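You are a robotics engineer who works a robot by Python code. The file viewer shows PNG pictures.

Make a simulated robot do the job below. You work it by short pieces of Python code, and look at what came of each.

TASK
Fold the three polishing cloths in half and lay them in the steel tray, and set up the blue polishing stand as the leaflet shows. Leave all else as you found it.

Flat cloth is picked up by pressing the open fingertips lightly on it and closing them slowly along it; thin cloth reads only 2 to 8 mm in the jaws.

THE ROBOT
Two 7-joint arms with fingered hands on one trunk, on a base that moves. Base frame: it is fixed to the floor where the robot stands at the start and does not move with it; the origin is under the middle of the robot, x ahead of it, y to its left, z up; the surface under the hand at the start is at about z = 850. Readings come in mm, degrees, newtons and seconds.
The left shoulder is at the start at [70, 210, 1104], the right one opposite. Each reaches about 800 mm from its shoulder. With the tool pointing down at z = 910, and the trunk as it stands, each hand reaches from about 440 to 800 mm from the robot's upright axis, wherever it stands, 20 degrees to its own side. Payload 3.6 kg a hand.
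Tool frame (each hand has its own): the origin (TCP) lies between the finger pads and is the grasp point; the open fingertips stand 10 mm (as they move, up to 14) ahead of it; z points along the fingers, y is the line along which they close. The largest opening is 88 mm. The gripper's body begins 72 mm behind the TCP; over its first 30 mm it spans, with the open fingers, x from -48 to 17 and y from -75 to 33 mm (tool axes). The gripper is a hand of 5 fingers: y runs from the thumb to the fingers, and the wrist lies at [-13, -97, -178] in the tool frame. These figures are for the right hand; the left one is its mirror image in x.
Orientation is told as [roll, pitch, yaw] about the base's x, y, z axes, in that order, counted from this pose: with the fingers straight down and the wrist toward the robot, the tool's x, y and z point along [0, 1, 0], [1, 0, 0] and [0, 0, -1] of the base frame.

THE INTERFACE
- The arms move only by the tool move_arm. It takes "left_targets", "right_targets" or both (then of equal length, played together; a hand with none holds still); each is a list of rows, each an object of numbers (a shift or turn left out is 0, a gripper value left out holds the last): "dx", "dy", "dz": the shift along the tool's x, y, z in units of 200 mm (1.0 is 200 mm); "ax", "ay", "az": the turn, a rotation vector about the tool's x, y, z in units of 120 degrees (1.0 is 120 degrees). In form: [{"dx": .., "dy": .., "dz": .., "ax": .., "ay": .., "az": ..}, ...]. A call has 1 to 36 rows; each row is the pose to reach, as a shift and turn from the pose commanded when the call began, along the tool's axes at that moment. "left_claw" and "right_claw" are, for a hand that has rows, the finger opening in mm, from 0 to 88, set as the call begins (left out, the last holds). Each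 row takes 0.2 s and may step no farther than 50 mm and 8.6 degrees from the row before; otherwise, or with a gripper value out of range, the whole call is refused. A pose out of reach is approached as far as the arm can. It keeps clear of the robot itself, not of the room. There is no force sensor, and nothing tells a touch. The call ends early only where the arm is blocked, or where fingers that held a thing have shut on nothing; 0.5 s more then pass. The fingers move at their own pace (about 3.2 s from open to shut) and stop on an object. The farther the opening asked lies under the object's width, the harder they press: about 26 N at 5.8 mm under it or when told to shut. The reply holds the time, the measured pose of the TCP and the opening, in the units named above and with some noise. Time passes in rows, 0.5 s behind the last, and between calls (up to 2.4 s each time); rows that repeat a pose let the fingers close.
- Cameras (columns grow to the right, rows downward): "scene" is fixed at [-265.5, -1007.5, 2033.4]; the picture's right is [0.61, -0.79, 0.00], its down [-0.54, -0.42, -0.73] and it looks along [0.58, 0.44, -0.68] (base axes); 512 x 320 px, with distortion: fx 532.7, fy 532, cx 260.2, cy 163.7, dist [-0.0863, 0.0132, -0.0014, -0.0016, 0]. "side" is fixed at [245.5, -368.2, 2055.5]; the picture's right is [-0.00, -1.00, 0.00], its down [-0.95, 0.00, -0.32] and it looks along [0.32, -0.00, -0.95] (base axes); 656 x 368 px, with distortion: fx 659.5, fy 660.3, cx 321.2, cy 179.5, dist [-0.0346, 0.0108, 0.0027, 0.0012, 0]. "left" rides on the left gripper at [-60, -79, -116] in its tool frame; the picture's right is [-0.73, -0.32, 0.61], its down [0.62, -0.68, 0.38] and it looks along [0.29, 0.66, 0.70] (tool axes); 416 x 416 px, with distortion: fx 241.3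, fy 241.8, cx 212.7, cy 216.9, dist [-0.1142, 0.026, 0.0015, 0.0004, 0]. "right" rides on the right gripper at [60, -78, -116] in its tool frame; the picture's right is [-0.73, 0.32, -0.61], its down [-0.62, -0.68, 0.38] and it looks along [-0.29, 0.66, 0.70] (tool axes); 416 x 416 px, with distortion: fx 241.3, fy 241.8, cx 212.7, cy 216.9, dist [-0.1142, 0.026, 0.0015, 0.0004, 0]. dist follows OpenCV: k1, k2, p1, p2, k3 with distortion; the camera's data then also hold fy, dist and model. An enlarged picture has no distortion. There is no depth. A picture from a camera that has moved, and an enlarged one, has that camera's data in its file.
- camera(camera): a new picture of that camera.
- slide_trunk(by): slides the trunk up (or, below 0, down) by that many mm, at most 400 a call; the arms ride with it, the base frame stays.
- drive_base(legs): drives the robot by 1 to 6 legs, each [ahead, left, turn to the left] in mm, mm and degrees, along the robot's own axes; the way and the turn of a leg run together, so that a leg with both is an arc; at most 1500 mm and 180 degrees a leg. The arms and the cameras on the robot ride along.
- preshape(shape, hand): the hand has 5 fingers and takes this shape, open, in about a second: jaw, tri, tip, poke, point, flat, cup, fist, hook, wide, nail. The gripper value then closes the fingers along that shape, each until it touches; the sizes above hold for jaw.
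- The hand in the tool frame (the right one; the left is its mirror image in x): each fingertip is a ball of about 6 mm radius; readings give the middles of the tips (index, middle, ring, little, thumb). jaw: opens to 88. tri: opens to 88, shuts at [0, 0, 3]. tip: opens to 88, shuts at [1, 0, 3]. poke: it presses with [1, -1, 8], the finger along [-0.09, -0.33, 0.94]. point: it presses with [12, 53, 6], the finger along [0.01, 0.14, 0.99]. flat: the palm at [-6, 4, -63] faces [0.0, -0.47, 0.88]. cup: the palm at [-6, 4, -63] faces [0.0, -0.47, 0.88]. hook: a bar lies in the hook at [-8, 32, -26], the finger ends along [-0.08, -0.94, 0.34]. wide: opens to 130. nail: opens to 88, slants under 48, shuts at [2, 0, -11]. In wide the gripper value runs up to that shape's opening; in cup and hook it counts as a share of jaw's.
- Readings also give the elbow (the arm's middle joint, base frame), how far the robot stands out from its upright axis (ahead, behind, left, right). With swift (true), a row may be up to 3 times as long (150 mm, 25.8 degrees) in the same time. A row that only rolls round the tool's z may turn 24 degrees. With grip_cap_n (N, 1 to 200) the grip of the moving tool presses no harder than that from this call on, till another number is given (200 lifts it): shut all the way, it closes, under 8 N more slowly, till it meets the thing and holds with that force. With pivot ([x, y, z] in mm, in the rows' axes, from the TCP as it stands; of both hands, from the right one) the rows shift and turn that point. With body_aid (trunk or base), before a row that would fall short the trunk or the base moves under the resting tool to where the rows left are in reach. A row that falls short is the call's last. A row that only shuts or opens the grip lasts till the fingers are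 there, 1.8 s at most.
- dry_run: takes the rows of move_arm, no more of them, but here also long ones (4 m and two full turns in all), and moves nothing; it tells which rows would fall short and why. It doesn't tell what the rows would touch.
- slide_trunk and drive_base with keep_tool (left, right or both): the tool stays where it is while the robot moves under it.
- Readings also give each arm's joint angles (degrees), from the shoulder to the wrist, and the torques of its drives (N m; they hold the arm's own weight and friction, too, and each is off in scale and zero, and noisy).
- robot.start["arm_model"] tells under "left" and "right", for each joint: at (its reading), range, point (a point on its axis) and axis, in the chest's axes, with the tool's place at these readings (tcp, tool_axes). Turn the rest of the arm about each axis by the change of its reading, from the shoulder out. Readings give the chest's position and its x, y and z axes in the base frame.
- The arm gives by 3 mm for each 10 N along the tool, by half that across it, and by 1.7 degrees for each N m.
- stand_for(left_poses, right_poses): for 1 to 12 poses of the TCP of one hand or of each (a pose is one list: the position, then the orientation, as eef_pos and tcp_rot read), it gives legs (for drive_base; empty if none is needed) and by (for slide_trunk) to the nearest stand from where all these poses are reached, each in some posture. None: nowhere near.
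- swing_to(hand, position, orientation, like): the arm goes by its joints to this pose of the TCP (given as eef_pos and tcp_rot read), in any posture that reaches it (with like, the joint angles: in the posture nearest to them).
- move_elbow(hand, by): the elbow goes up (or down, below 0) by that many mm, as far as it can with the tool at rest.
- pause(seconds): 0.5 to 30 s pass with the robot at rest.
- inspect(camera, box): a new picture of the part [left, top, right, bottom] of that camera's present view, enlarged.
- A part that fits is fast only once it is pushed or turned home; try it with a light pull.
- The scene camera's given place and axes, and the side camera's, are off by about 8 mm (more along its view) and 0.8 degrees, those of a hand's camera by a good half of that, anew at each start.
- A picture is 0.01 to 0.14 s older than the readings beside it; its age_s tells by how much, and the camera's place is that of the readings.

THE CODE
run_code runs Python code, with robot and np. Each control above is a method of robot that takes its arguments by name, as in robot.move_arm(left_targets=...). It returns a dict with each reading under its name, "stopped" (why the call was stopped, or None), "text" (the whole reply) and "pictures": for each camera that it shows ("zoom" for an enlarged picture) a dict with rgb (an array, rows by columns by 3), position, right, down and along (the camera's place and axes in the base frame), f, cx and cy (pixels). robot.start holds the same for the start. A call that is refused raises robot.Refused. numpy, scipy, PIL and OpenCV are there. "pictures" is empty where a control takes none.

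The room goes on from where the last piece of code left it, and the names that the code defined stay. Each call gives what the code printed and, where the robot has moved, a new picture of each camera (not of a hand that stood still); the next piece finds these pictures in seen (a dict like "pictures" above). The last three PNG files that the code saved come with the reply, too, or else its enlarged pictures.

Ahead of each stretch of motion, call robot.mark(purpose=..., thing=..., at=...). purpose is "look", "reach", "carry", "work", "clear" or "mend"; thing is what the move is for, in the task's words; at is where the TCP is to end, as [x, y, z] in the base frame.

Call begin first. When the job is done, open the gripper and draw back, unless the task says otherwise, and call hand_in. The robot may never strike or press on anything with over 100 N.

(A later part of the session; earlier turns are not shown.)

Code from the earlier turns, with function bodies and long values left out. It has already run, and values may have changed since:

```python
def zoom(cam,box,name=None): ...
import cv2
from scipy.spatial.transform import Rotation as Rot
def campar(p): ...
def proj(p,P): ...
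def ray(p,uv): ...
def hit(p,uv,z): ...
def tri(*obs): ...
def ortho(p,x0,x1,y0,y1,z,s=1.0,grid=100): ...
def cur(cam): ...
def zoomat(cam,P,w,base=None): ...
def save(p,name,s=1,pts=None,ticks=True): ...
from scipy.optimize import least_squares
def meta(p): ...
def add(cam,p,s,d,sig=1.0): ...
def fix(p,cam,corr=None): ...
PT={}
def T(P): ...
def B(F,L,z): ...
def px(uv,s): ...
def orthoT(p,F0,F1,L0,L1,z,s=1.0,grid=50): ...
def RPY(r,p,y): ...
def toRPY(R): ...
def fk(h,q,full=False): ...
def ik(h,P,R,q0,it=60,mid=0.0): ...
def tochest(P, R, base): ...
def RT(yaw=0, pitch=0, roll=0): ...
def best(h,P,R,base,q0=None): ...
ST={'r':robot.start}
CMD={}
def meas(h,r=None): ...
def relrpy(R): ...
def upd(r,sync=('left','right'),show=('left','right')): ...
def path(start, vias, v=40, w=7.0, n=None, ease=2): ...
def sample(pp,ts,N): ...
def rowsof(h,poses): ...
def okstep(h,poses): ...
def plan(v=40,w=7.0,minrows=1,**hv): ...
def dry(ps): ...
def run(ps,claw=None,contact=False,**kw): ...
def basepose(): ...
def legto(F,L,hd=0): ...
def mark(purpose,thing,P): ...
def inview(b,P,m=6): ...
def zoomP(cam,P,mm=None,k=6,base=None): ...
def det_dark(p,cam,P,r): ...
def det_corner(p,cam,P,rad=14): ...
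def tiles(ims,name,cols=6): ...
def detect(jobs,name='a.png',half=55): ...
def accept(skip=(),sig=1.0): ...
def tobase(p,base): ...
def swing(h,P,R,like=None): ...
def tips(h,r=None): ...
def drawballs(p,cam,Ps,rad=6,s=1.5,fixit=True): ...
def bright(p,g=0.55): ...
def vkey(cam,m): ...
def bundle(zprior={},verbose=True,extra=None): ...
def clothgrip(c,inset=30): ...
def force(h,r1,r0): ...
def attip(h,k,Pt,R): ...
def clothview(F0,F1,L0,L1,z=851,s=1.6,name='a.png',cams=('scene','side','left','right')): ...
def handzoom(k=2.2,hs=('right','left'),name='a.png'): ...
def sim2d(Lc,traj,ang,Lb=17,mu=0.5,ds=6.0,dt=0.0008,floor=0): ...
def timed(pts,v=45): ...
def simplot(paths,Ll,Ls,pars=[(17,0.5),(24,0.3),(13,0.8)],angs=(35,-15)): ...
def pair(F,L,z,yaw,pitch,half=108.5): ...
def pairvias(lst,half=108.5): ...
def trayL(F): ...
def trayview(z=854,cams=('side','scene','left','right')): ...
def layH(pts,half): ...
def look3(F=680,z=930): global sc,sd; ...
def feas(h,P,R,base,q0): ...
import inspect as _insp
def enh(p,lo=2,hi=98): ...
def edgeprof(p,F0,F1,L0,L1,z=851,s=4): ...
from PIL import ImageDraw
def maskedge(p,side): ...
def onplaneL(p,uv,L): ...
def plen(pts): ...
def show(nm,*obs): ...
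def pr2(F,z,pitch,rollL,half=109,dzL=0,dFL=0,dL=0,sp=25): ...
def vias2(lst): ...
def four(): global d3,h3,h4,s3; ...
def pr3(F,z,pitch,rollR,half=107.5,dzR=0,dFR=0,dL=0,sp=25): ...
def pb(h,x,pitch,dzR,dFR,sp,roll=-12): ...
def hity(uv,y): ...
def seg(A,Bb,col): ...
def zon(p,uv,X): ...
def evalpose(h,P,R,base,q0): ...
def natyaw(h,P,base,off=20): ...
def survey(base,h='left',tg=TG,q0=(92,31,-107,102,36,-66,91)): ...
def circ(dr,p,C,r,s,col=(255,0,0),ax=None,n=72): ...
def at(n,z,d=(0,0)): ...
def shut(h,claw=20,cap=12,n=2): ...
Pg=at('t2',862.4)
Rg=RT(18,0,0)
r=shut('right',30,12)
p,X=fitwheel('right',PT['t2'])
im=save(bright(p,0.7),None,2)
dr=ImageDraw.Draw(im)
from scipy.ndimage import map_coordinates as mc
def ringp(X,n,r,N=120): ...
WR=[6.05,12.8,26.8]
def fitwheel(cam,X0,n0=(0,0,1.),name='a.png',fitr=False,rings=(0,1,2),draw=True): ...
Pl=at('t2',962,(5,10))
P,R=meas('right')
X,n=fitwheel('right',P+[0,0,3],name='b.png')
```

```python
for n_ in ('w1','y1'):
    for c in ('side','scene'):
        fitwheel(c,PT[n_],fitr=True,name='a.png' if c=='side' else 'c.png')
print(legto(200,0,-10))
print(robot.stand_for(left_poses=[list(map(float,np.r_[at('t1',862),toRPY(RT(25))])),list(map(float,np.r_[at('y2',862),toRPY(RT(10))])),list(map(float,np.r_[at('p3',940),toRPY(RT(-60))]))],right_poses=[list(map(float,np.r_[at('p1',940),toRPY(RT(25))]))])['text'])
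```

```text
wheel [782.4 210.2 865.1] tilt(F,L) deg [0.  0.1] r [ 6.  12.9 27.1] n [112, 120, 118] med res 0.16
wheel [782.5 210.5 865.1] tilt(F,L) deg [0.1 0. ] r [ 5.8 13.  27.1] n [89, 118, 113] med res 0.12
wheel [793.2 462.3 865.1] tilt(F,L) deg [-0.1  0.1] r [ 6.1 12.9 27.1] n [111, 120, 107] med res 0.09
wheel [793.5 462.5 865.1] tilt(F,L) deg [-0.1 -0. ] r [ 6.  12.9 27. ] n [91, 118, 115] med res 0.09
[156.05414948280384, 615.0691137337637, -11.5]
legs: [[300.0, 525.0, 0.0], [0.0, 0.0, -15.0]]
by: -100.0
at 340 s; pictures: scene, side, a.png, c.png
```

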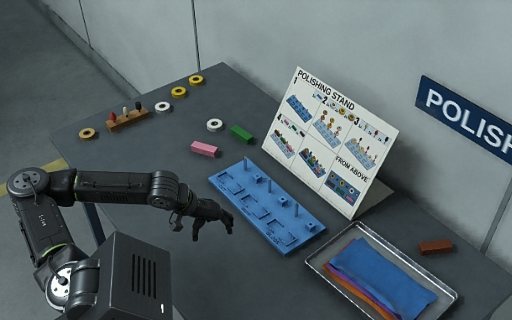

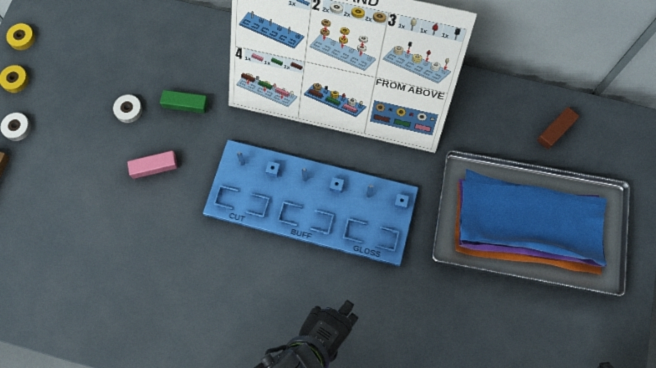

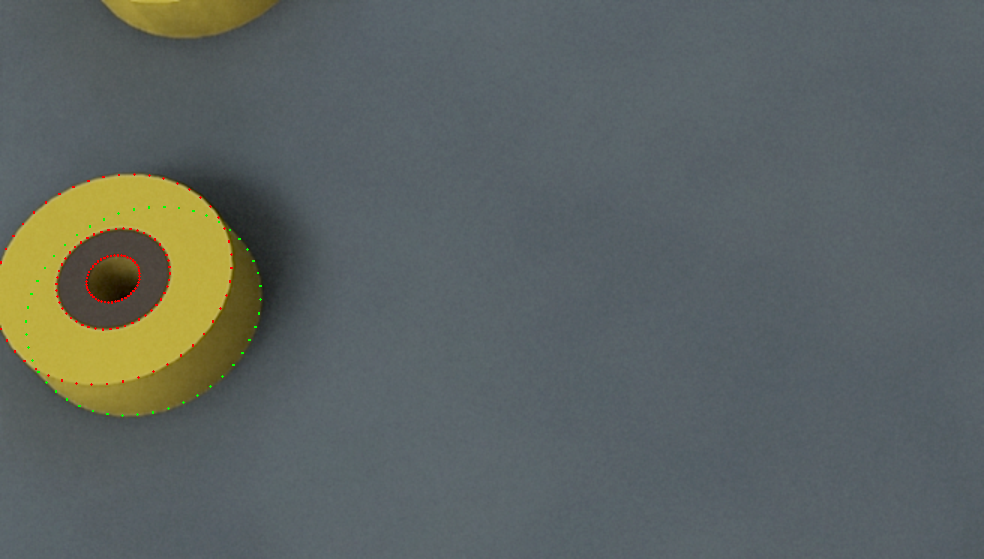

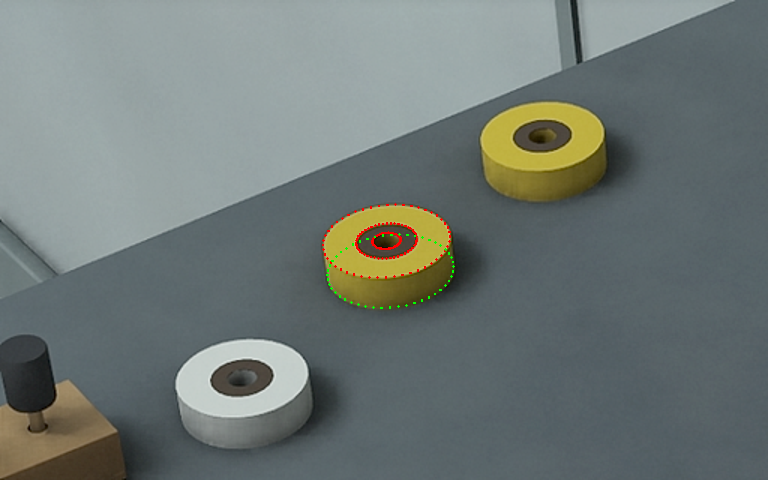

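```python
WR[:]=[6.05,12.92,27.05]
mark('carry','tan polishing wheel',at('p1',876))
upd(robot.drive_base(legs=[legto(208,5,-10)]))
```

```text
t 343.4 stopped None base [210.5  22.5] -9.8 chest 1187.3
  left [ 684.1  242.7 1000.6] ypr [-31.3   0.1   0. ] open 73.4 q [109.0, 88.0, -111.0, 130.0, 74.0, -54.0, 25.0] elb [ 401.  514. 1189.] tq [4.41, -4.05, 7.44, -0.02, -0.15, 0.85, 0.05]
  right [ 614.5 -181.5  961.7] ypr [ 7.2  0.1 -0.2] open 42.7 q [109.0, 52.0, -122.0, 136.0, 47.0, -59.0, 82.0] elb [ 402. -454. 1241.] tq [9.86, -1.68, 5.56, 0.22, -0.39, 0.06, 0.06]
at 343 s; pictures: scene, right, left, side
```

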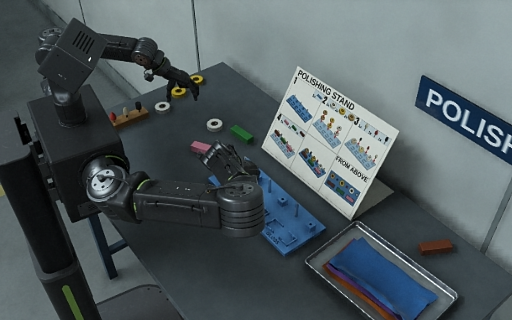

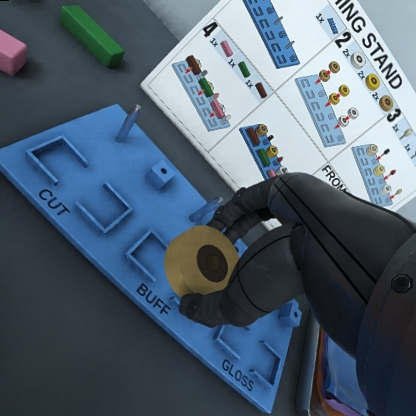

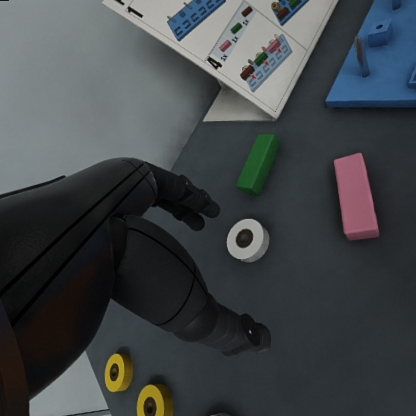

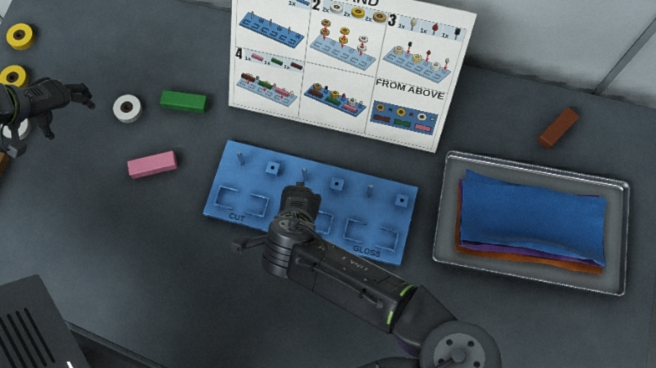

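```python
detect({'right':['h1','h3','w1'],'left':['h1','w1','y1','y2']})
P,R=meas('right'); X,n=fitwheel('right',P+[0,0,3],name='b.png'); print('in hand',(R.T@(X-P)).round(2).tolist(),(R.T@n).round(3).tolist())
Xl,nl=fitwheel('left',PT['w1'],name='c.png',fitr=True)
```

```text
wheel [ 616.5 -182.6  963.3] tilt(F,L) deg [4.  2.1] r [ 6.  12.9 27.1] n [117, 120, 34] med res 0.18
in hand [-1.43, 1.82, -1.59] [0.023, 0.075, -0.997]
wheel [779.4 211.1 865.1] tilt(F,L) deg [ 0.3 -0.3] r [ 6. 13. 27.] n [113, 120, 120] med res 0.17
at 343 s; pictures: a.png, b.png, c.png
```

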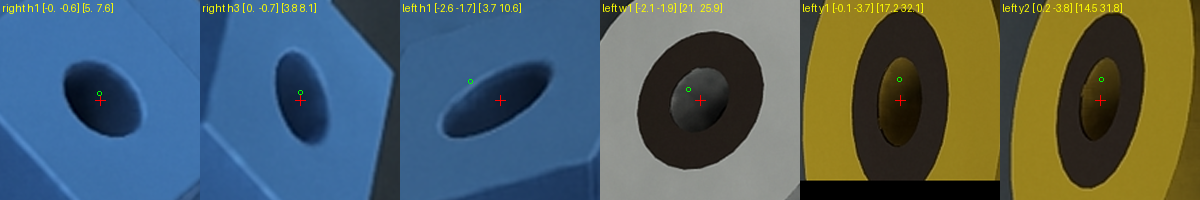

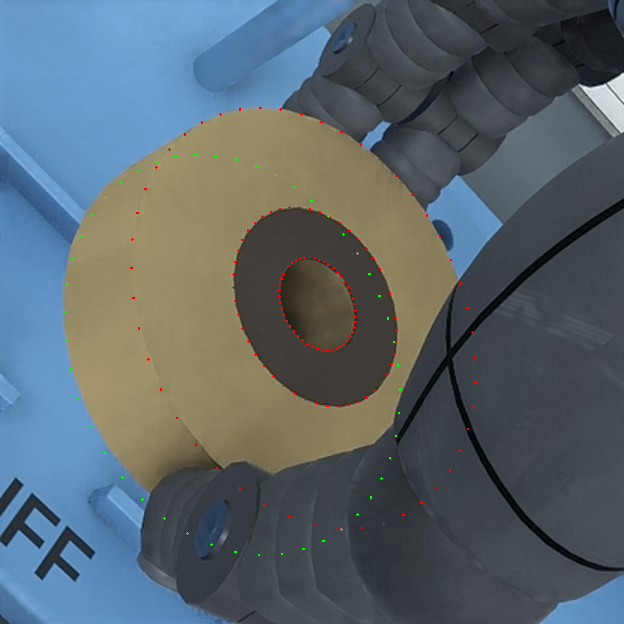

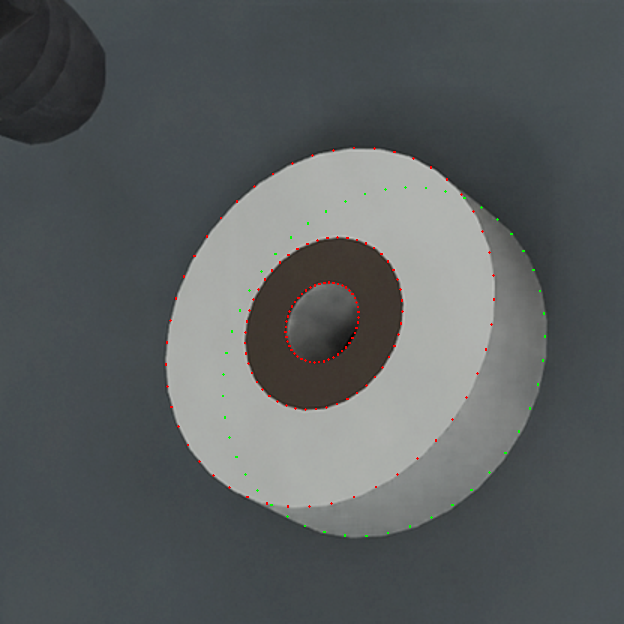

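```python
def level(nt,yaw):
    R0=RT(yaw); n=R0@np.array(nt); n/=np.linalg.norm(n)
    ax=np.cross(n,[0,0,1.]); s=np.linalg.norm(ax)
    return (Rot.from_rotvec(ax/s*np.arcsin(s)).as_matrix() if s>1e-9 else np.eye(3))@R0
IH={}
IH['right']=(np.array([-0.6,1.1,-2.9]),np.array([0.023,0.075,-0.997]))
def held(h,X,R): return X-R@IH[h][0]
Rr=level(IH['right'][1],28); Pr=held('right',at('p1',946),Rr)
Rl=RT(-28); Plh=at('w1',900)
ps=plan(right=[(Pr+B(-25,-30,12),Rr),(Pr,Rr,18)],left=[(at('w1',935,(-20,6)),Rl),(Plh,Rl,20)],v=32,w=6)
d=dry(ps)
if 'every row' in d['text']:
    mark('carry','tan polishing wheel',Pr)
    run(ps,claw={'left':72,'right':None})
    P,R=meas('right'); X=P+R@IH['right'][0]
    ims=[]
    for c in('side','scene','right','left'):
        p=fix(zoomP(c,X-[0,0,20],mm=110),c); s=480/p['rgb'].shape[0]; im=save(bright(p,0.7),None,s); dr=ImageDraw.Draw(im)
        circ(dr,p,X,27.05,s);circ(dr,p,X-[0,0,15.6],27.05,s,(0,255,0)); circ(dr,p,PT['p1'],2.2,s,(255,255,0),n=12); circ(dr,p,at('p1',864.3),5,s,(255,255,0),n=20); ims.append(im)
    tiles(ims,'a.png',2)
```

```text
rows 8 ['every row is in reach']
  err right [ 0.5  1.8 -0. ]
  err left [ 0.5  1.1 -0.9]
t 345.5 stopped None base [210.4  22.3] -9.8 chest 1187.4
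  right [719.5 -45.9 943. ] ypr [27.7  4.1  1.4] open 42.7 q [101.0, 26.0, -117.0, 108.0, 52.0, -40.0, 68.0] elb [ 505. -351. 1231.] tq [13.22, 0.34, 6.19, -0.22, -0.4, 0.26, 0.08]
  left [782.9 211.3 899.1] ypr [-28.   -0.1  -0.3] open 71.3 q [95.0, 66.0, -116.0, 106.0, 63.0, -36.0, 38.0] elb [ 507.  458. 1188.] tq [8.14, -1.77, 8.5, 0.35, -0.25, 0.64, 0.03]
  >> ["left joints allow a turn about the tool's z of: [10.0, -120.0]", "right joints allow a turn about the tool's z of: [130.0, -20.0]"]
at 346 s; pictures: scene, right, left, side, a.png
```

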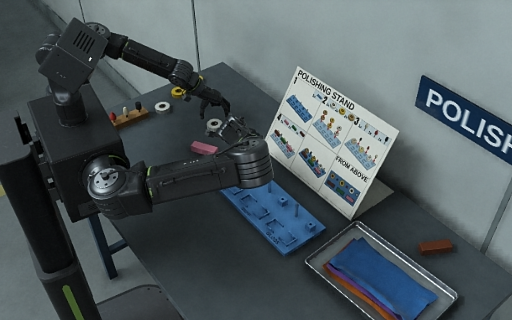

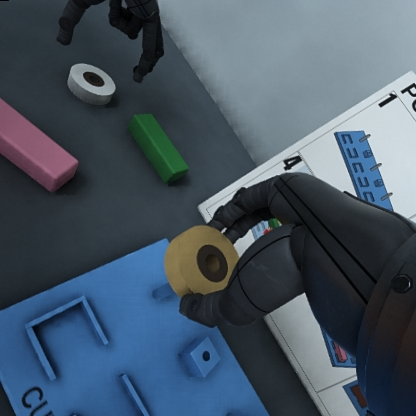

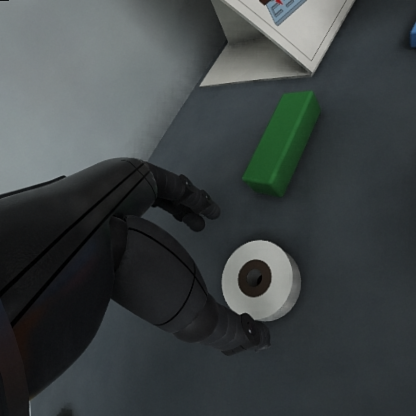

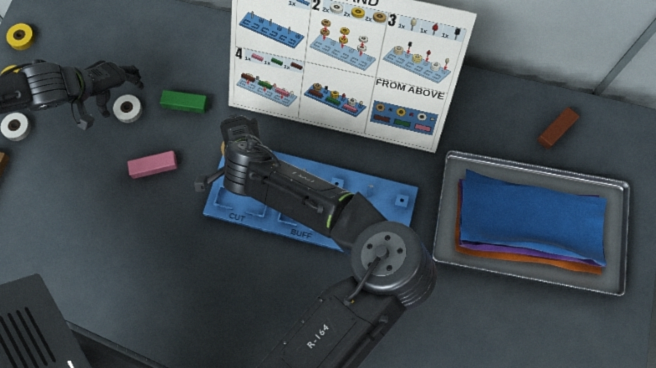

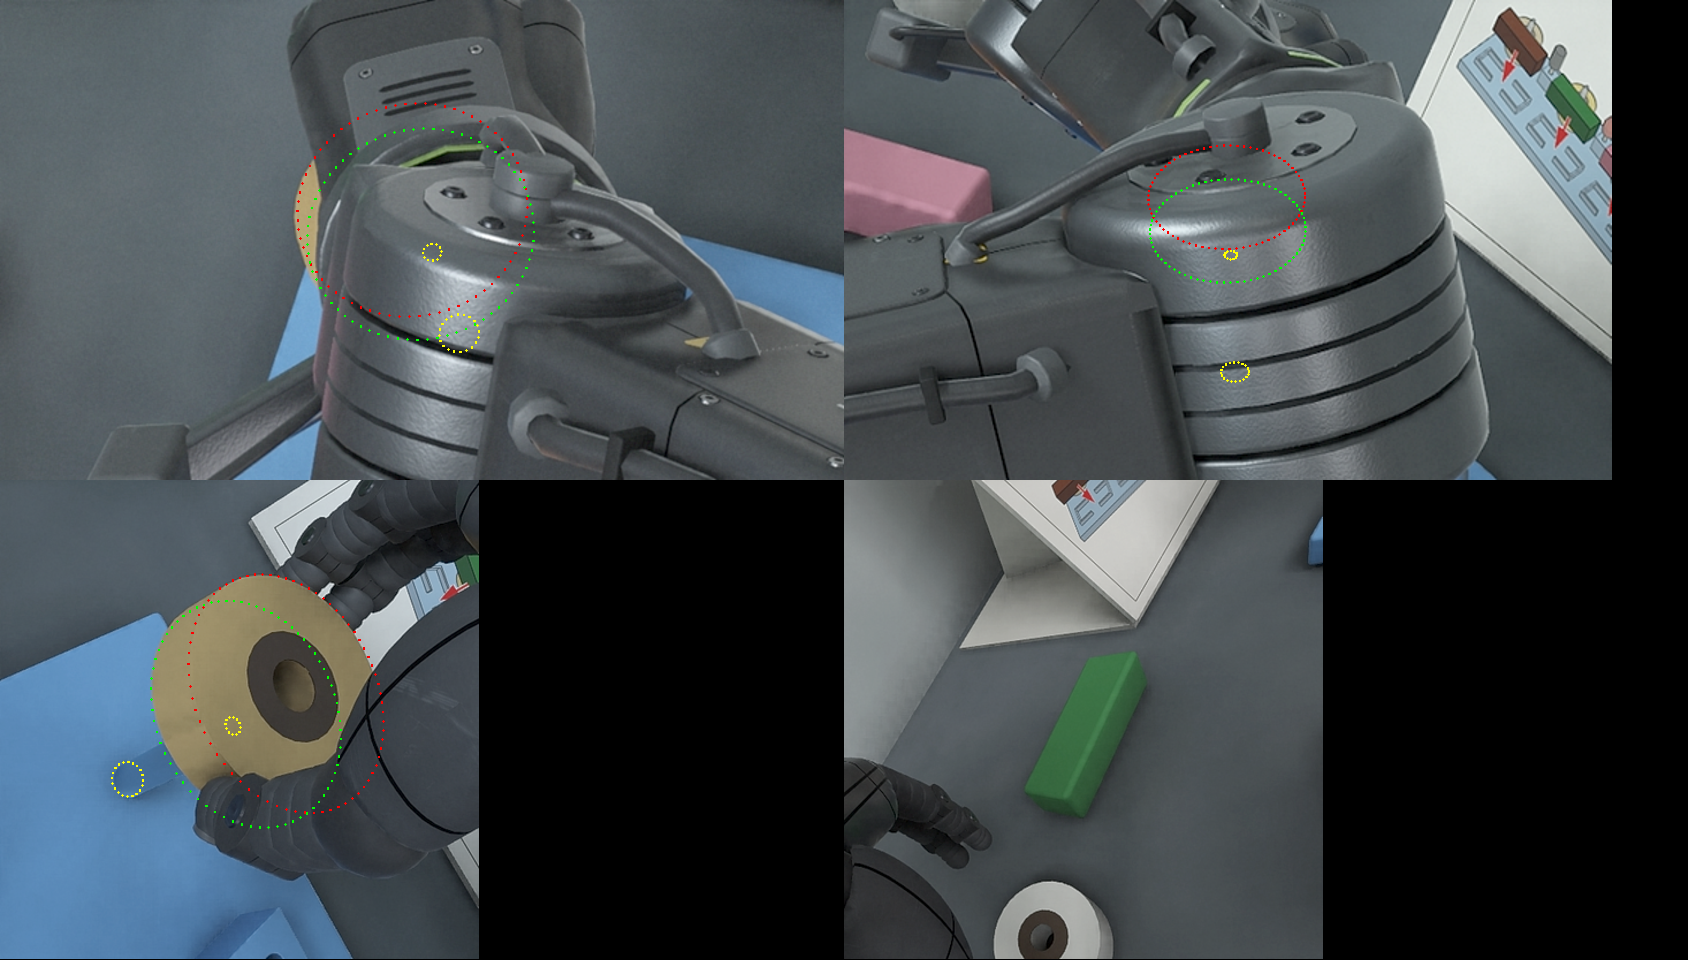

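```python
P,R=meas('right'); X,n=fitwheel('right',P+[0,0,3],name='b.png',draw=False); print('in hand',(R.T@(X-P)).round(2).tolist(),(R.T@n).round(3).tolist())
Xl,nl=fitwheel('left',PT['w1'],name='c.png',fitr=True)
detect({'right':['h1','w1']})
```

```text
wheel [721.6 -46.2 944.9] tilt(F,L) deg [ 0.2 -0. ] r [ 6.  12.9 27.1] n [114, 120, 41] med res 0.2
in hand [-1.18, 1.88, -1.82] [0.022, 0.075, -0.997]
wheel [780.2 210.8 865.1] tilt(F,L) deg [ 0.1 -0.4] r [ 6.1 13.  27.1] n [114, 120, 108] med res 0.18
at 346 s; pictures: c.png, a.png
```

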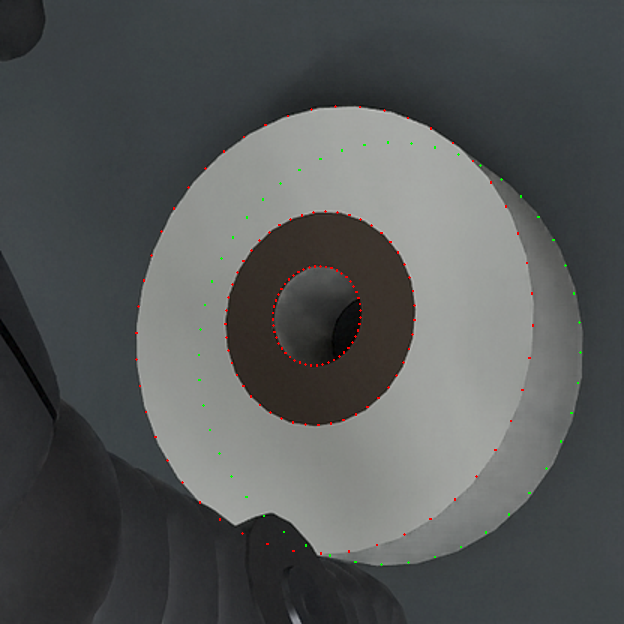

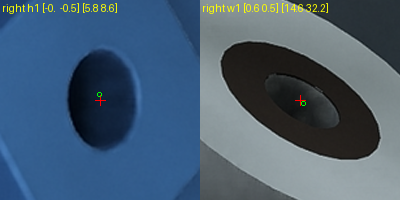

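```python
IH['right']=(np.array([-0.9,1.6,-2.3]),np.array([0.022,0.075,-0.997]))
Rr=level(IH['right'][1],28)
Pa=held('right',at('p1',939),Rr); Pb=held('right',at('p1',923),Rr)
Plg=B(780.7,210.7,861.6)
mark('carry','tan polishing wheel',held('right',at('p1',880),Rr))
ps=plan(right=[(Pa,Rr,6),(Pb,Rr,6)],left=[(Plg+[0,0,22],Rl,16),(Plg,Rl,10)])
r=run(ps,claw={'left':66,'right':None},contact=True)
P,R=meas('right'); X,n=fitwheel('right',P+[0,0,3],name='b.png'); print('in hand',(R.T@(X-P)).round(2).tolist(),(R.T@n).round(3).tolist())
```

```text
err right [ 0.5 -0.6  0.2]
  err left [0.2 0.5 0.5]
t 347.0 stopped None base [210.4  22.3] -9.8 chest 1187.4
  right [718.8 -48.3 920.8] ypr [28.1  4.5  1.2] open 42.6 q [98.0, 26.0, -117.0, 107.0, 48.0, -39.0, 69.0] elb [ 506. -353. 1213.] tq [13.37, 0.21, 6.0, -0.31, -0.41, 0.28, 0.08]
  left [780.9 211.2 862.1] ypr [-28.   -0.    0.2] open 63.8 q [89.0, 64.0, -116.0, 104.0, 56.0, -32.0, 42.0] elb [ 514.  452. 1173.] tq [7.54, -1.49, 7.91, 0.16, -0.18, 0.78, 0.03]
  >> ["left joints allow a turn about the tool's z of: [10.0, -130.0]", "right joints allow a turn about the tool's z of: [130.0, -20.0]"]
wheel [720.8 -48.5 923. ] tilt(F,L) deg [-0.  -0.1] r [ 6.  12.9 27.1] n [111, 120, 58] med res 0.23
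in hand [-1.01, 1.77, -2.05] [0.02, 0.077, -0.997]
at 347 s; pictures: scene, right, left, side, b.png
```

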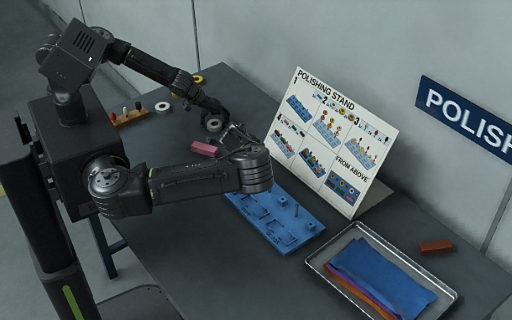

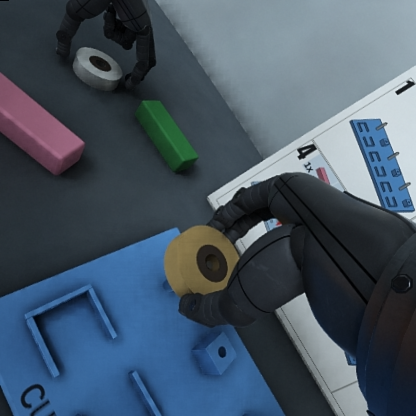

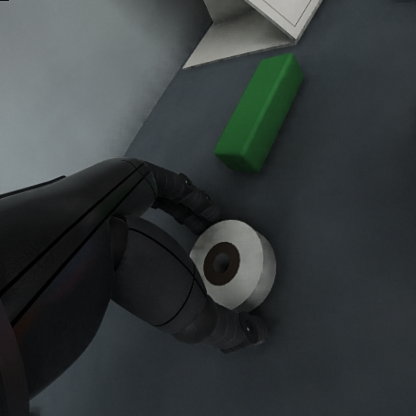

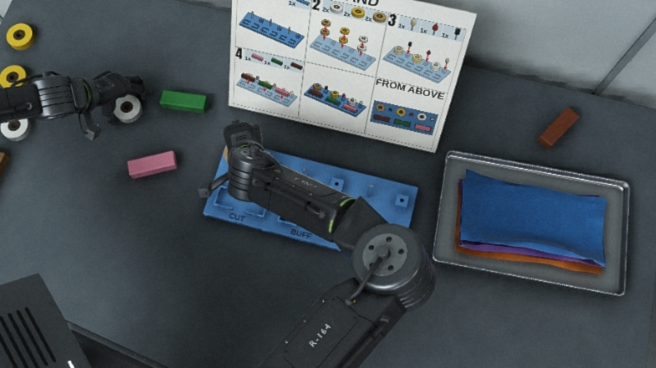

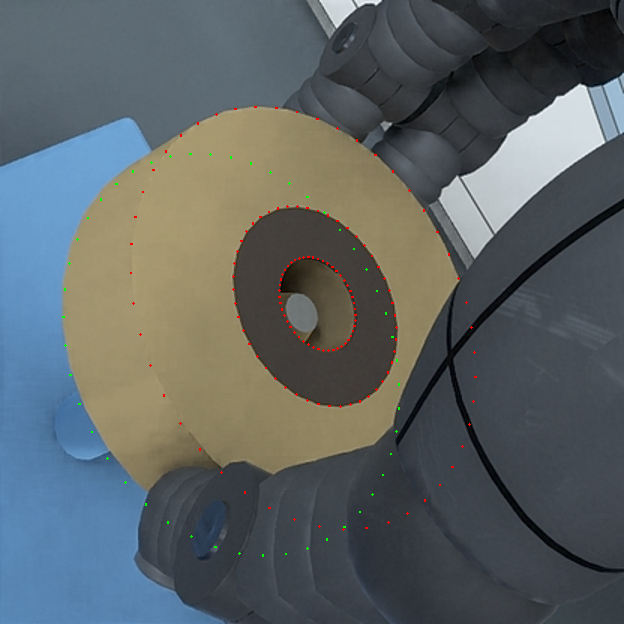

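```python
Pc=held('right',at('p1',880.6),Rr)
ps=plan(right=[(Pc+[0,0,8],Rr,14),(Pc,Rr,6)]); ps['left']=[CMD['left']]*len(ps['right'])
r=run(ps,claw={'left':30,'right':None},contact=True,grip_cap_n=9)
print(r['left_fingertips'],r['right_fingertips'])
P,R=meas('right'); X,n=fitwheel('right',P+[0,0,3],name='b.png'); print('in hand',(R.T@(X-P)).round(2).tolist(),(R.T@n).round(3).tolist())
P,R=meas('left'); X,n=fitwheel('left',P+[0,0,3],name='c.png'); print('in hand',(R.T@(X-P)).round(2).tolist(),(R.T@n).round(3).tolist())
```

```text
err right [ 0.3 -0.   0.6]
  err left [0.1 0.9 0.4]
t 348.5 stopped None base [210.4  22.3] -9.8 chest 1187.2
  right [718.7 -47.7 878.8] ypr [28.1  4.4  1.2] open 43.3 q [92.0, 25.0, -118.0, 104.0, 41.0, -38.0, 72.0] elb [ 510. -347. 1184.] tq [12.93, -0.07, 4.42, 0.11, -0.15, 0.06, -0.02]
  left [780.8 211.6 862. ] ypr [-28.   -0.    0.2] open 44.2 q [89.0, 64.0, -116.0, 104.0, 56.0, -32.0, 42.0] elb [ 514.  452. 1172.] tq [7.95, -1.74, 8.15, 0.24, -0.2, 0.74, 0.06]
  >> ["left joints allow a turn about the tool's z of: [10.0, -130.0]", "right joints allow a turn about the tool's z of: [130.0, -30.0]"]
[[-7.2, 28.3, 2.8], [6.8, 27.6, 3.3], [21.1, -6.1, -51.8], [30.1, -6.0, -57.7], [-0.7, -28.7, 1.8]] [[7.2, 27.9, 3.2], [-6.9, 26.7, 3.0], [-21.7, -4.3, -54.7], [-31.2, -3.7, -59.5], [0.3, -29.8, 2.1]]
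wheel [720.2 -47.9 881.4] tilt(F,L) deg [-0.2  1.7] r [ 6.  12.9 27.1] n [89, 104, 66] med res 0.28
in hand [-0.76, 1.43, -2.51] [0.049, 0.088, -0.995]
wheel [782.1 210.2 864. ] tilt(F,L) deg [ 1.7 -4.4] r [ 6.  12.9 27.1] n [118, 120, 77] med res 0.22
in hand [-0.56, 1.84, -2.05] [-0.049, 0.062, -0.997]
at 349 s; pictures: scene, right, left, side, b.png, c.png
```

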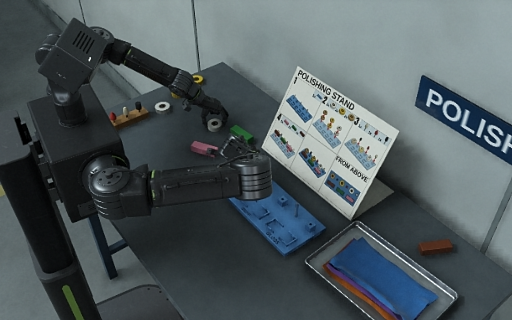

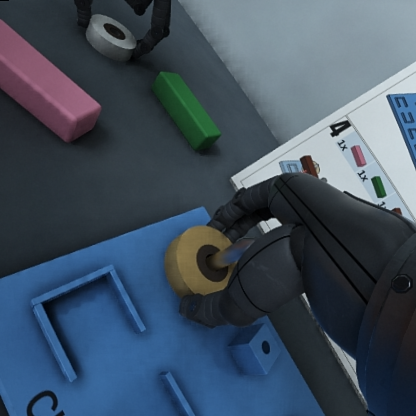

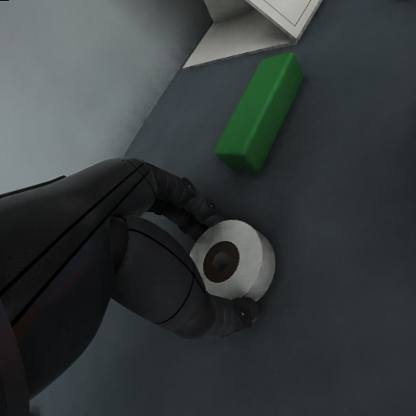

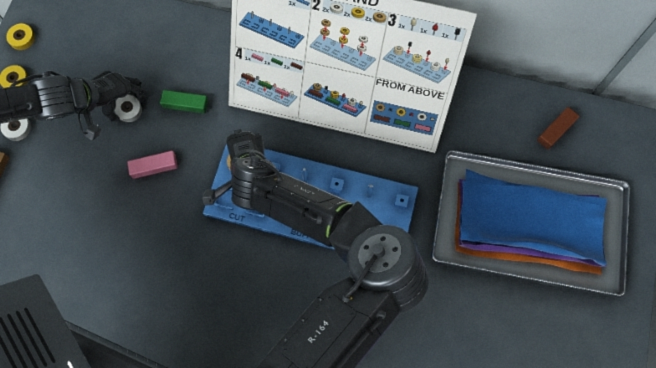

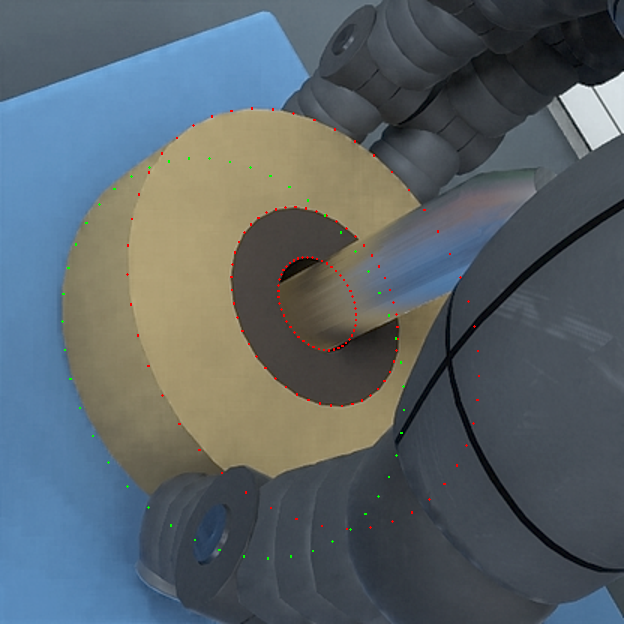

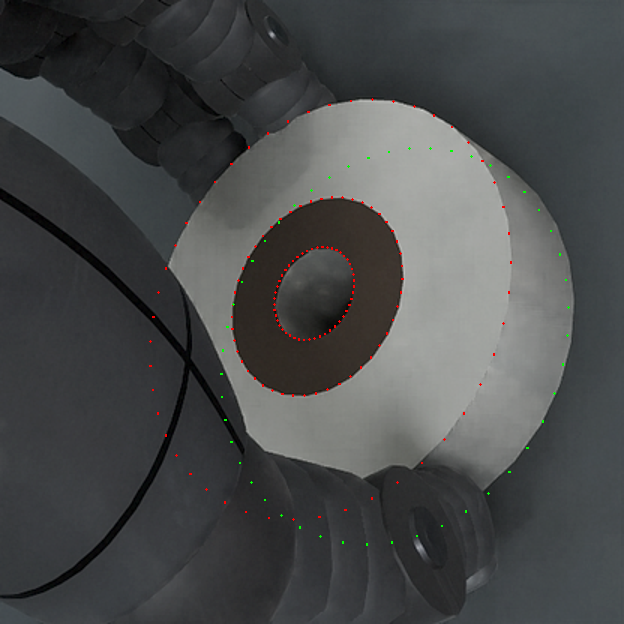

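```python
IH['left']=(np.array([-0.56,1.84,-2.05]),np.array([-0.049,0.062,-0.997]))
def check(h,peg,name='a.png',cams=('side','scene','left','right')):
    P,R=meas(h); X,n=fitwheel(h,P+R@IH[h][0],draw=False); IH[h]=(R.T@(X-P),R.T@n); print('in hand',IH[h][0].round(2).tolist(),IH[h][1].round(3).tolist())
    hole='h'+peg[1]; offs=[]
    for hn in ('h1','h2','h3'):
        if inview(fix(cur(h),h),PT[hn]):
            p=zoomP(h,PT[hn],mm=30); d=det_dark(p,h,PT[hn],3.6)
            if d is not None: print(' ',hn,'seen off by',T(hit(fix(p,h),d[0],885)-PT[hn])[:2].round(1),d[2].round(1))
    ims=[]
    for c in cams:
        p=fix(zoomP(c,X-[0,0,22],mm=100),c); s=440/p['rgb'].shape[0]; im=save(bright(p,0.7),None,s); dr=ImageDraw.Draw(im)
        circ(dr,p,X,27.05,s,ax=n);circ(dr,p,X-15.6*n,27.05,s,(0,255,0),ax=n); circ(dr,p,PT[peg],2.2,s,(255,255,0),n=12); circ(dr,p,at(peg,864.3),5,s,(255,255,0),n=20)
        w=im.width; ims.append(im.crop(((w-440)//2,0,(w+440)//2,440)))
    tiles(ims,name,4)
    return X,n
Rl3=level(IH['left'][1],-58); Pl3=held('left',at('p3',944),Rl3)
P0,R0=CMD['right']; Pl0=CMD['left'][0]
rv=[(P0+[0,0,1.5],R0,0.6),(P0+B(-2,-2,62),R0,22),(B(610,-230,985),RT(22),40),(B(400,-520,965),RT(10),42)]
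lv=[(Pl0+[0,0,25],Rl,10),(B(755,160,950),RT(-32),22),(B(712,-120,962),RT(-50),40),(Pl3+B(0,25,8),Rl3,36),(Pl3,Rl3,14)]
ps=plan(left=lv,right=rv,w=6)
for a,b in zip(ps['left'],ps['right']): print(T(a[0]).round(0),T(b[0]).round(0))
d=dry(ps)
```

```text
[781. 211. 867.] [718. -48. 878.]
[781. 211. 875.] [718. -48. 879.]
[781. 211. 885.] [718. -48. 880.]
[779. 208. 899.] [718. -48. 889.]
[773. 197. 918.] [718. -48. 914.]
[765. 182. 937.] [717. -49. 937.]
[757. 165. 949.] [712. -56. 949.]
[750. 145. 952.] [699. -79. 960.]
[743. 116. 955.] [ 680. -113.  970.]
[736.  81. 957.] [ 657. -152.  978.]
[729.  40. 959.] [ 634. -192.  983.]
[722.  -2. 960.] [ 612. -227.  985.]
[717. -45. 961.] [ 591. -258.  985.]
[713. -86. 962.] [ 570. -289.  983.]
[ 712. -124.  962.] [ 548. -320.  982.]
[ 712. -161.  961.] [ 526. -351.  979.]
[ 712. -200.  958.] [ 503. -382.  977.]
[ 712. -235.  955.] [ 479. -413.  974.]
[ 712. -263.  951.] [ 456. -444.  971.]
[ 712. -280.  948.] [ 433. -475.  969.]
[ 712. -292.  944.] [ 410. -506.  966.]
[ 712. -297.  942.] [ 400. -520.  965.]
rows 22 ['every row is in reach']
at 349 s; pictures: scene, side
```

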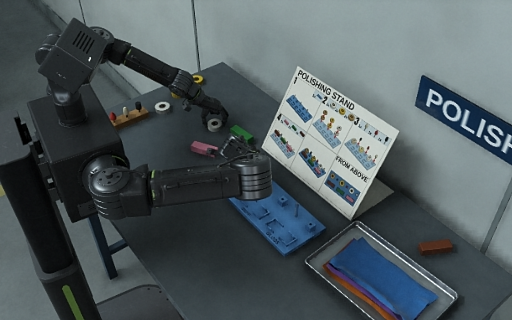

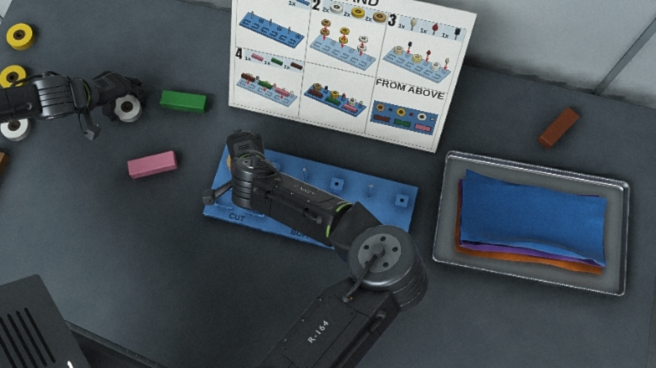

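```python
mark('carry','white polishing wheel',held('left',at('p3',880),Rl3))
r=run(ps,claw={'left':None,'right':68})
X,n=check('left','p3')
```

```text
err left [ 0.7 -0.8 -1.4]
  err right [ 2.  -2.1 -1.5]
t 354.3 stopped None base [210.4  22.3] -9.8 chest 1188.2
  left [ 713.1 -297.6  940.4] ypr [-57.8   3.6  -2.6] open 43.4 q [82.0, -10.0, -93.0, 58.0, 68.0, -46.0, 29.0] elb [ 588.   87. 1145.] tq [10.5, -2.06, 7.47, 0.52, -0.27, 0.76, 0.05]
  right [ 402.  -522.1  963.5] ypr [24.9  4.5  1.2] open 69.4 q [109.0, 126.0, -107.0, 109.0, 113.0, -67.0, -56.0] elb [  54. -432. 1130.] tq [-0.8, -3.33, 6.11, 1.6, 0.39, 0.28, 0.01]
  >> ["left joints allow a turn about the tool's z of: [40.0, -50.0]", "right joints allow a turn about the tool's z of: [240.0, -40.0]"]
wheel [ 713.3 -299.2  942. ] tilt(F,L) deg [-0.5  0.4] r [ 6.  12.9 27.1] n [110, 120, 48] med res 0.26
in hand [-1.07, 1.47, -1.4] [-0.038, 0.112, -0.993]
  h2 seen off by [-1.6  2.4] [6.4 9.1]
  h3 seen off by [-1.9  2.5] [5.5 7.5]
at 354 s; pictures: scene, right, left, side, a.png
```

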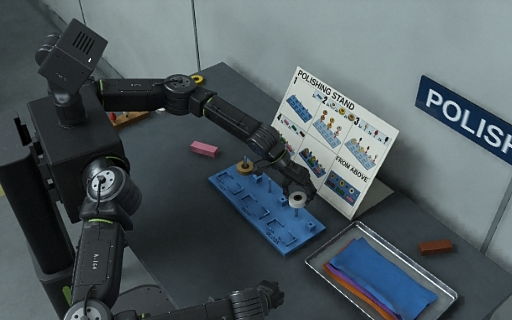

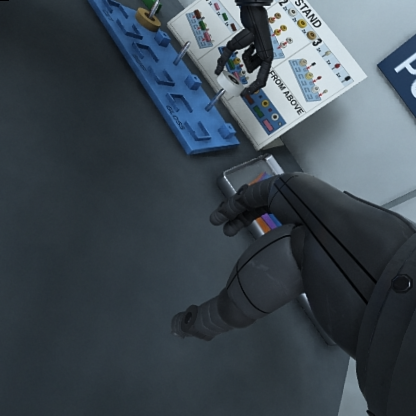

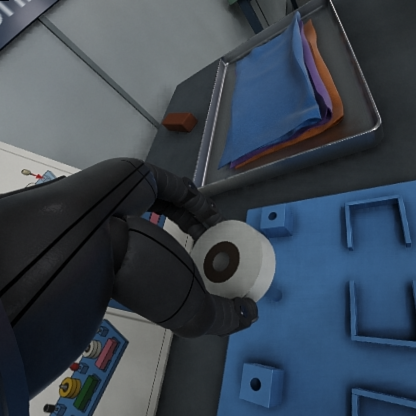

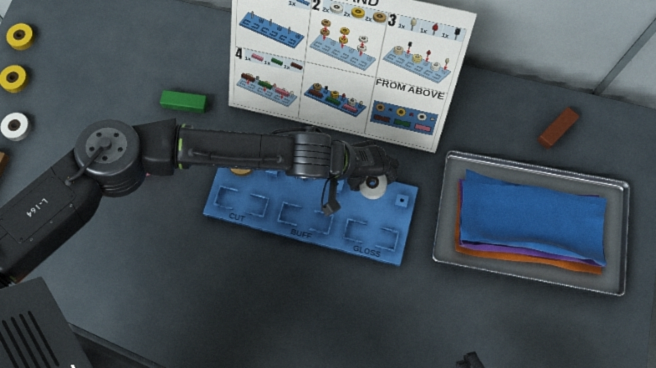

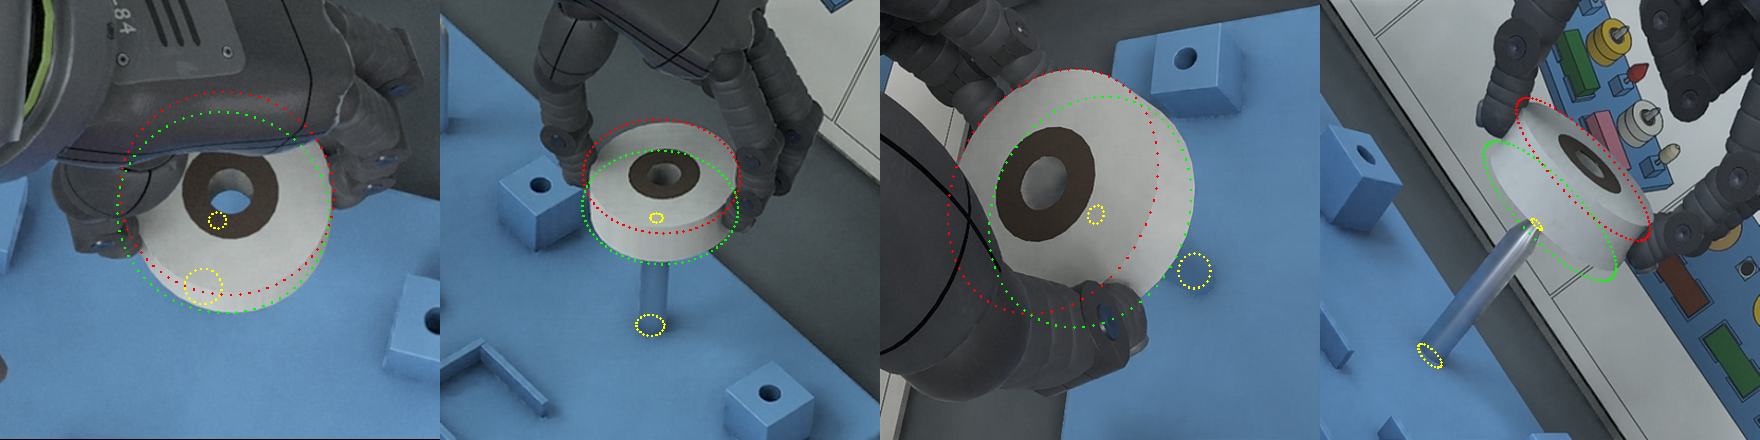

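```python
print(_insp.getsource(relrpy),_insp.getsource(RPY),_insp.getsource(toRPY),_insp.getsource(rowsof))
print(relrpy(ps['right'][-1][1]),relrpy(ps['left'][-1][1]),ST['r']['right_tcp_rot'],ST['r']['left_tcp_rot'])
print([relrpy(x[1]).tolist() if hasattr(relrpy(x[1]),'tolist') else relrpy(x[1]) for x in ps['right']])
for h in('left','right'):
    P,R=meas(h); c=cur(h); print(h,(R.T@(np.array(c['position'])-P)).round(1).tolist(),(R.T@np.array(c['along'])).round(3).tolist(),(R.T@np.array(c['right'])).round(3).tolist())
print(n.tolist(),meas('left')[1].round(3).tolist())
```

```text
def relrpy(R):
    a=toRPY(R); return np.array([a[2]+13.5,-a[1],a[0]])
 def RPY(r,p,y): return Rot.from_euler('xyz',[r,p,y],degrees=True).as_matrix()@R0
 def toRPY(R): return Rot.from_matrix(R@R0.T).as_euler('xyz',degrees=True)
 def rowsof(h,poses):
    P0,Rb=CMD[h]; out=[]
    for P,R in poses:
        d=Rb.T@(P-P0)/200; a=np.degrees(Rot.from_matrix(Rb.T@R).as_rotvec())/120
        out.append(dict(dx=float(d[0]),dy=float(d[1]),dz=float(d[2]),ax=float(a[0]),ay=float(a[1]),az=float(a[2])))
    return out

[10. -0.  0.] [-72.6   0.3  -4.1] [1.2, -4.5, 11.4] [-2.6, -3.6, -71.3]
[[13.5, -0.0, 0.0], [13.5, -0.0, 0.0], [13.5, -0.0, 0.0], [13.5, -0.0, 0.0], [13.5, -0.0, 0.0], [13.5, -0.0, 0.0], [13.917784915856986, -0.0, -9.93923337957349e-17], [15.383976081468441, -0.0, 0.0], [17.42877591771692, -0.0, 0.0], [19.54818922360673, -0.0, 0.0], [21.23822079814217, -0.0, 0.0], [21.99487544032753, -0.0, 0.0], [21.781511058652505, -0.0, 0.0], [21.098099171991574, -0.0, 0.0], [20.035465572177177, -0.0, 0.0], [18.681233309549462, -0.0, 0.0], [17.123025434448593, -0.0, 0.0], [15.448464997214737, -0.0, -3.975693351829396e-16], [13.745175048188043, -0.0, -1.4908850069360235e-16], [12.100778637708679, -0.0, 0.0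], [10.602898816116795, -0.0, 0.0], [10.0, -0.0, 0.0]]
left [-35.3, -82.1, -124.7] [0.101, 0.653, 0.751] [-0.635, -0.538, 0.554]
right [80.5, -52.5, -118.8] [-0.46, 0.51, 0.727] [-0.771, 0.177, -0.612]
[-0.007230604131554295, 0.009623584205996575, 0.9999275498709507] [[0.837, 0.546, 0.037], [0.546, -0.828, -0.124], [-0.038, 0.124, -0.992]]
at 354 s; pictures: none, as the robot has not moved
```

```python
R0=np.array([[0,1,0],[1,0,0],[0,0,-1.]])
_R0=R0.copy()
def RPY(r,p,y,_R=_R0.copy()): return Rot.from_euler('xyz',[r,p,y],degrees=True).as_matrix()@_R
def toRPY(R,_R=_R0.copy()): return Rot.from_matrix(R@_R.T).as_euler('xyz',degrees=True)
for h in('left','right'):
    CMD[h]=meas(h); P,R=meas(h); c=cur(h); print(h,(R.T@(np.array(c['position'])-P)).round(1).tolist(),(R.T@np.array(c['along'])).round(3).tolist())
IH['left']=(np.array([-0.56,1.84,-2.05]),np.array([-0.049,0.062,-0.997]))
X,n=check('left','p3',name='b.png')
detect({'side':['h2','h3'],'scene':['h1','h2','h3'],'right':['h1','h2','h3'],'left':['h2','h3']})
Xs=fitwheel('side',X,name='c.png',rings=(1,2),fitr=True)[0]; Xc=fitwheel('scene',X,draw=False,fitr=True)[0]
```

```text
left [-59.6, -78.8, -117.4] [0.29, 0.656, 0.697]
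right [60.0, -78.9, -116.3] [-0.289, 0.657, 0.696]
wheel [ 713.2 -299.1  942.1] tilt(F,L) deg [-0.4  0.4] r [ 6.  12.9 27.1] n [115, 120, 52] med res 0.28
in hand [-0.78, 1.54, -1.57] [-0.048, 0.053, -0.997]
  h2 seen off by [-1.6  2.4] [6.4 9.1]
  h3 seen off by [-1.9  2.5] [5.5 7.5]
wheel [ 710.8 -300.5  942.1] tilt(F,L) deg [ -6.9 -19.1] r [ 6.  13.2 28. ] n [20, 59] med res 0.24
wheel [ 714.4 -298.9  942.1] tilt(F,L) deg [-3.2  5. ] r [ 5.7 12.4 25.6] n [107, 120, 87] med res 0.1
at 354 s; pictures: b.png, a.png, c.png
```

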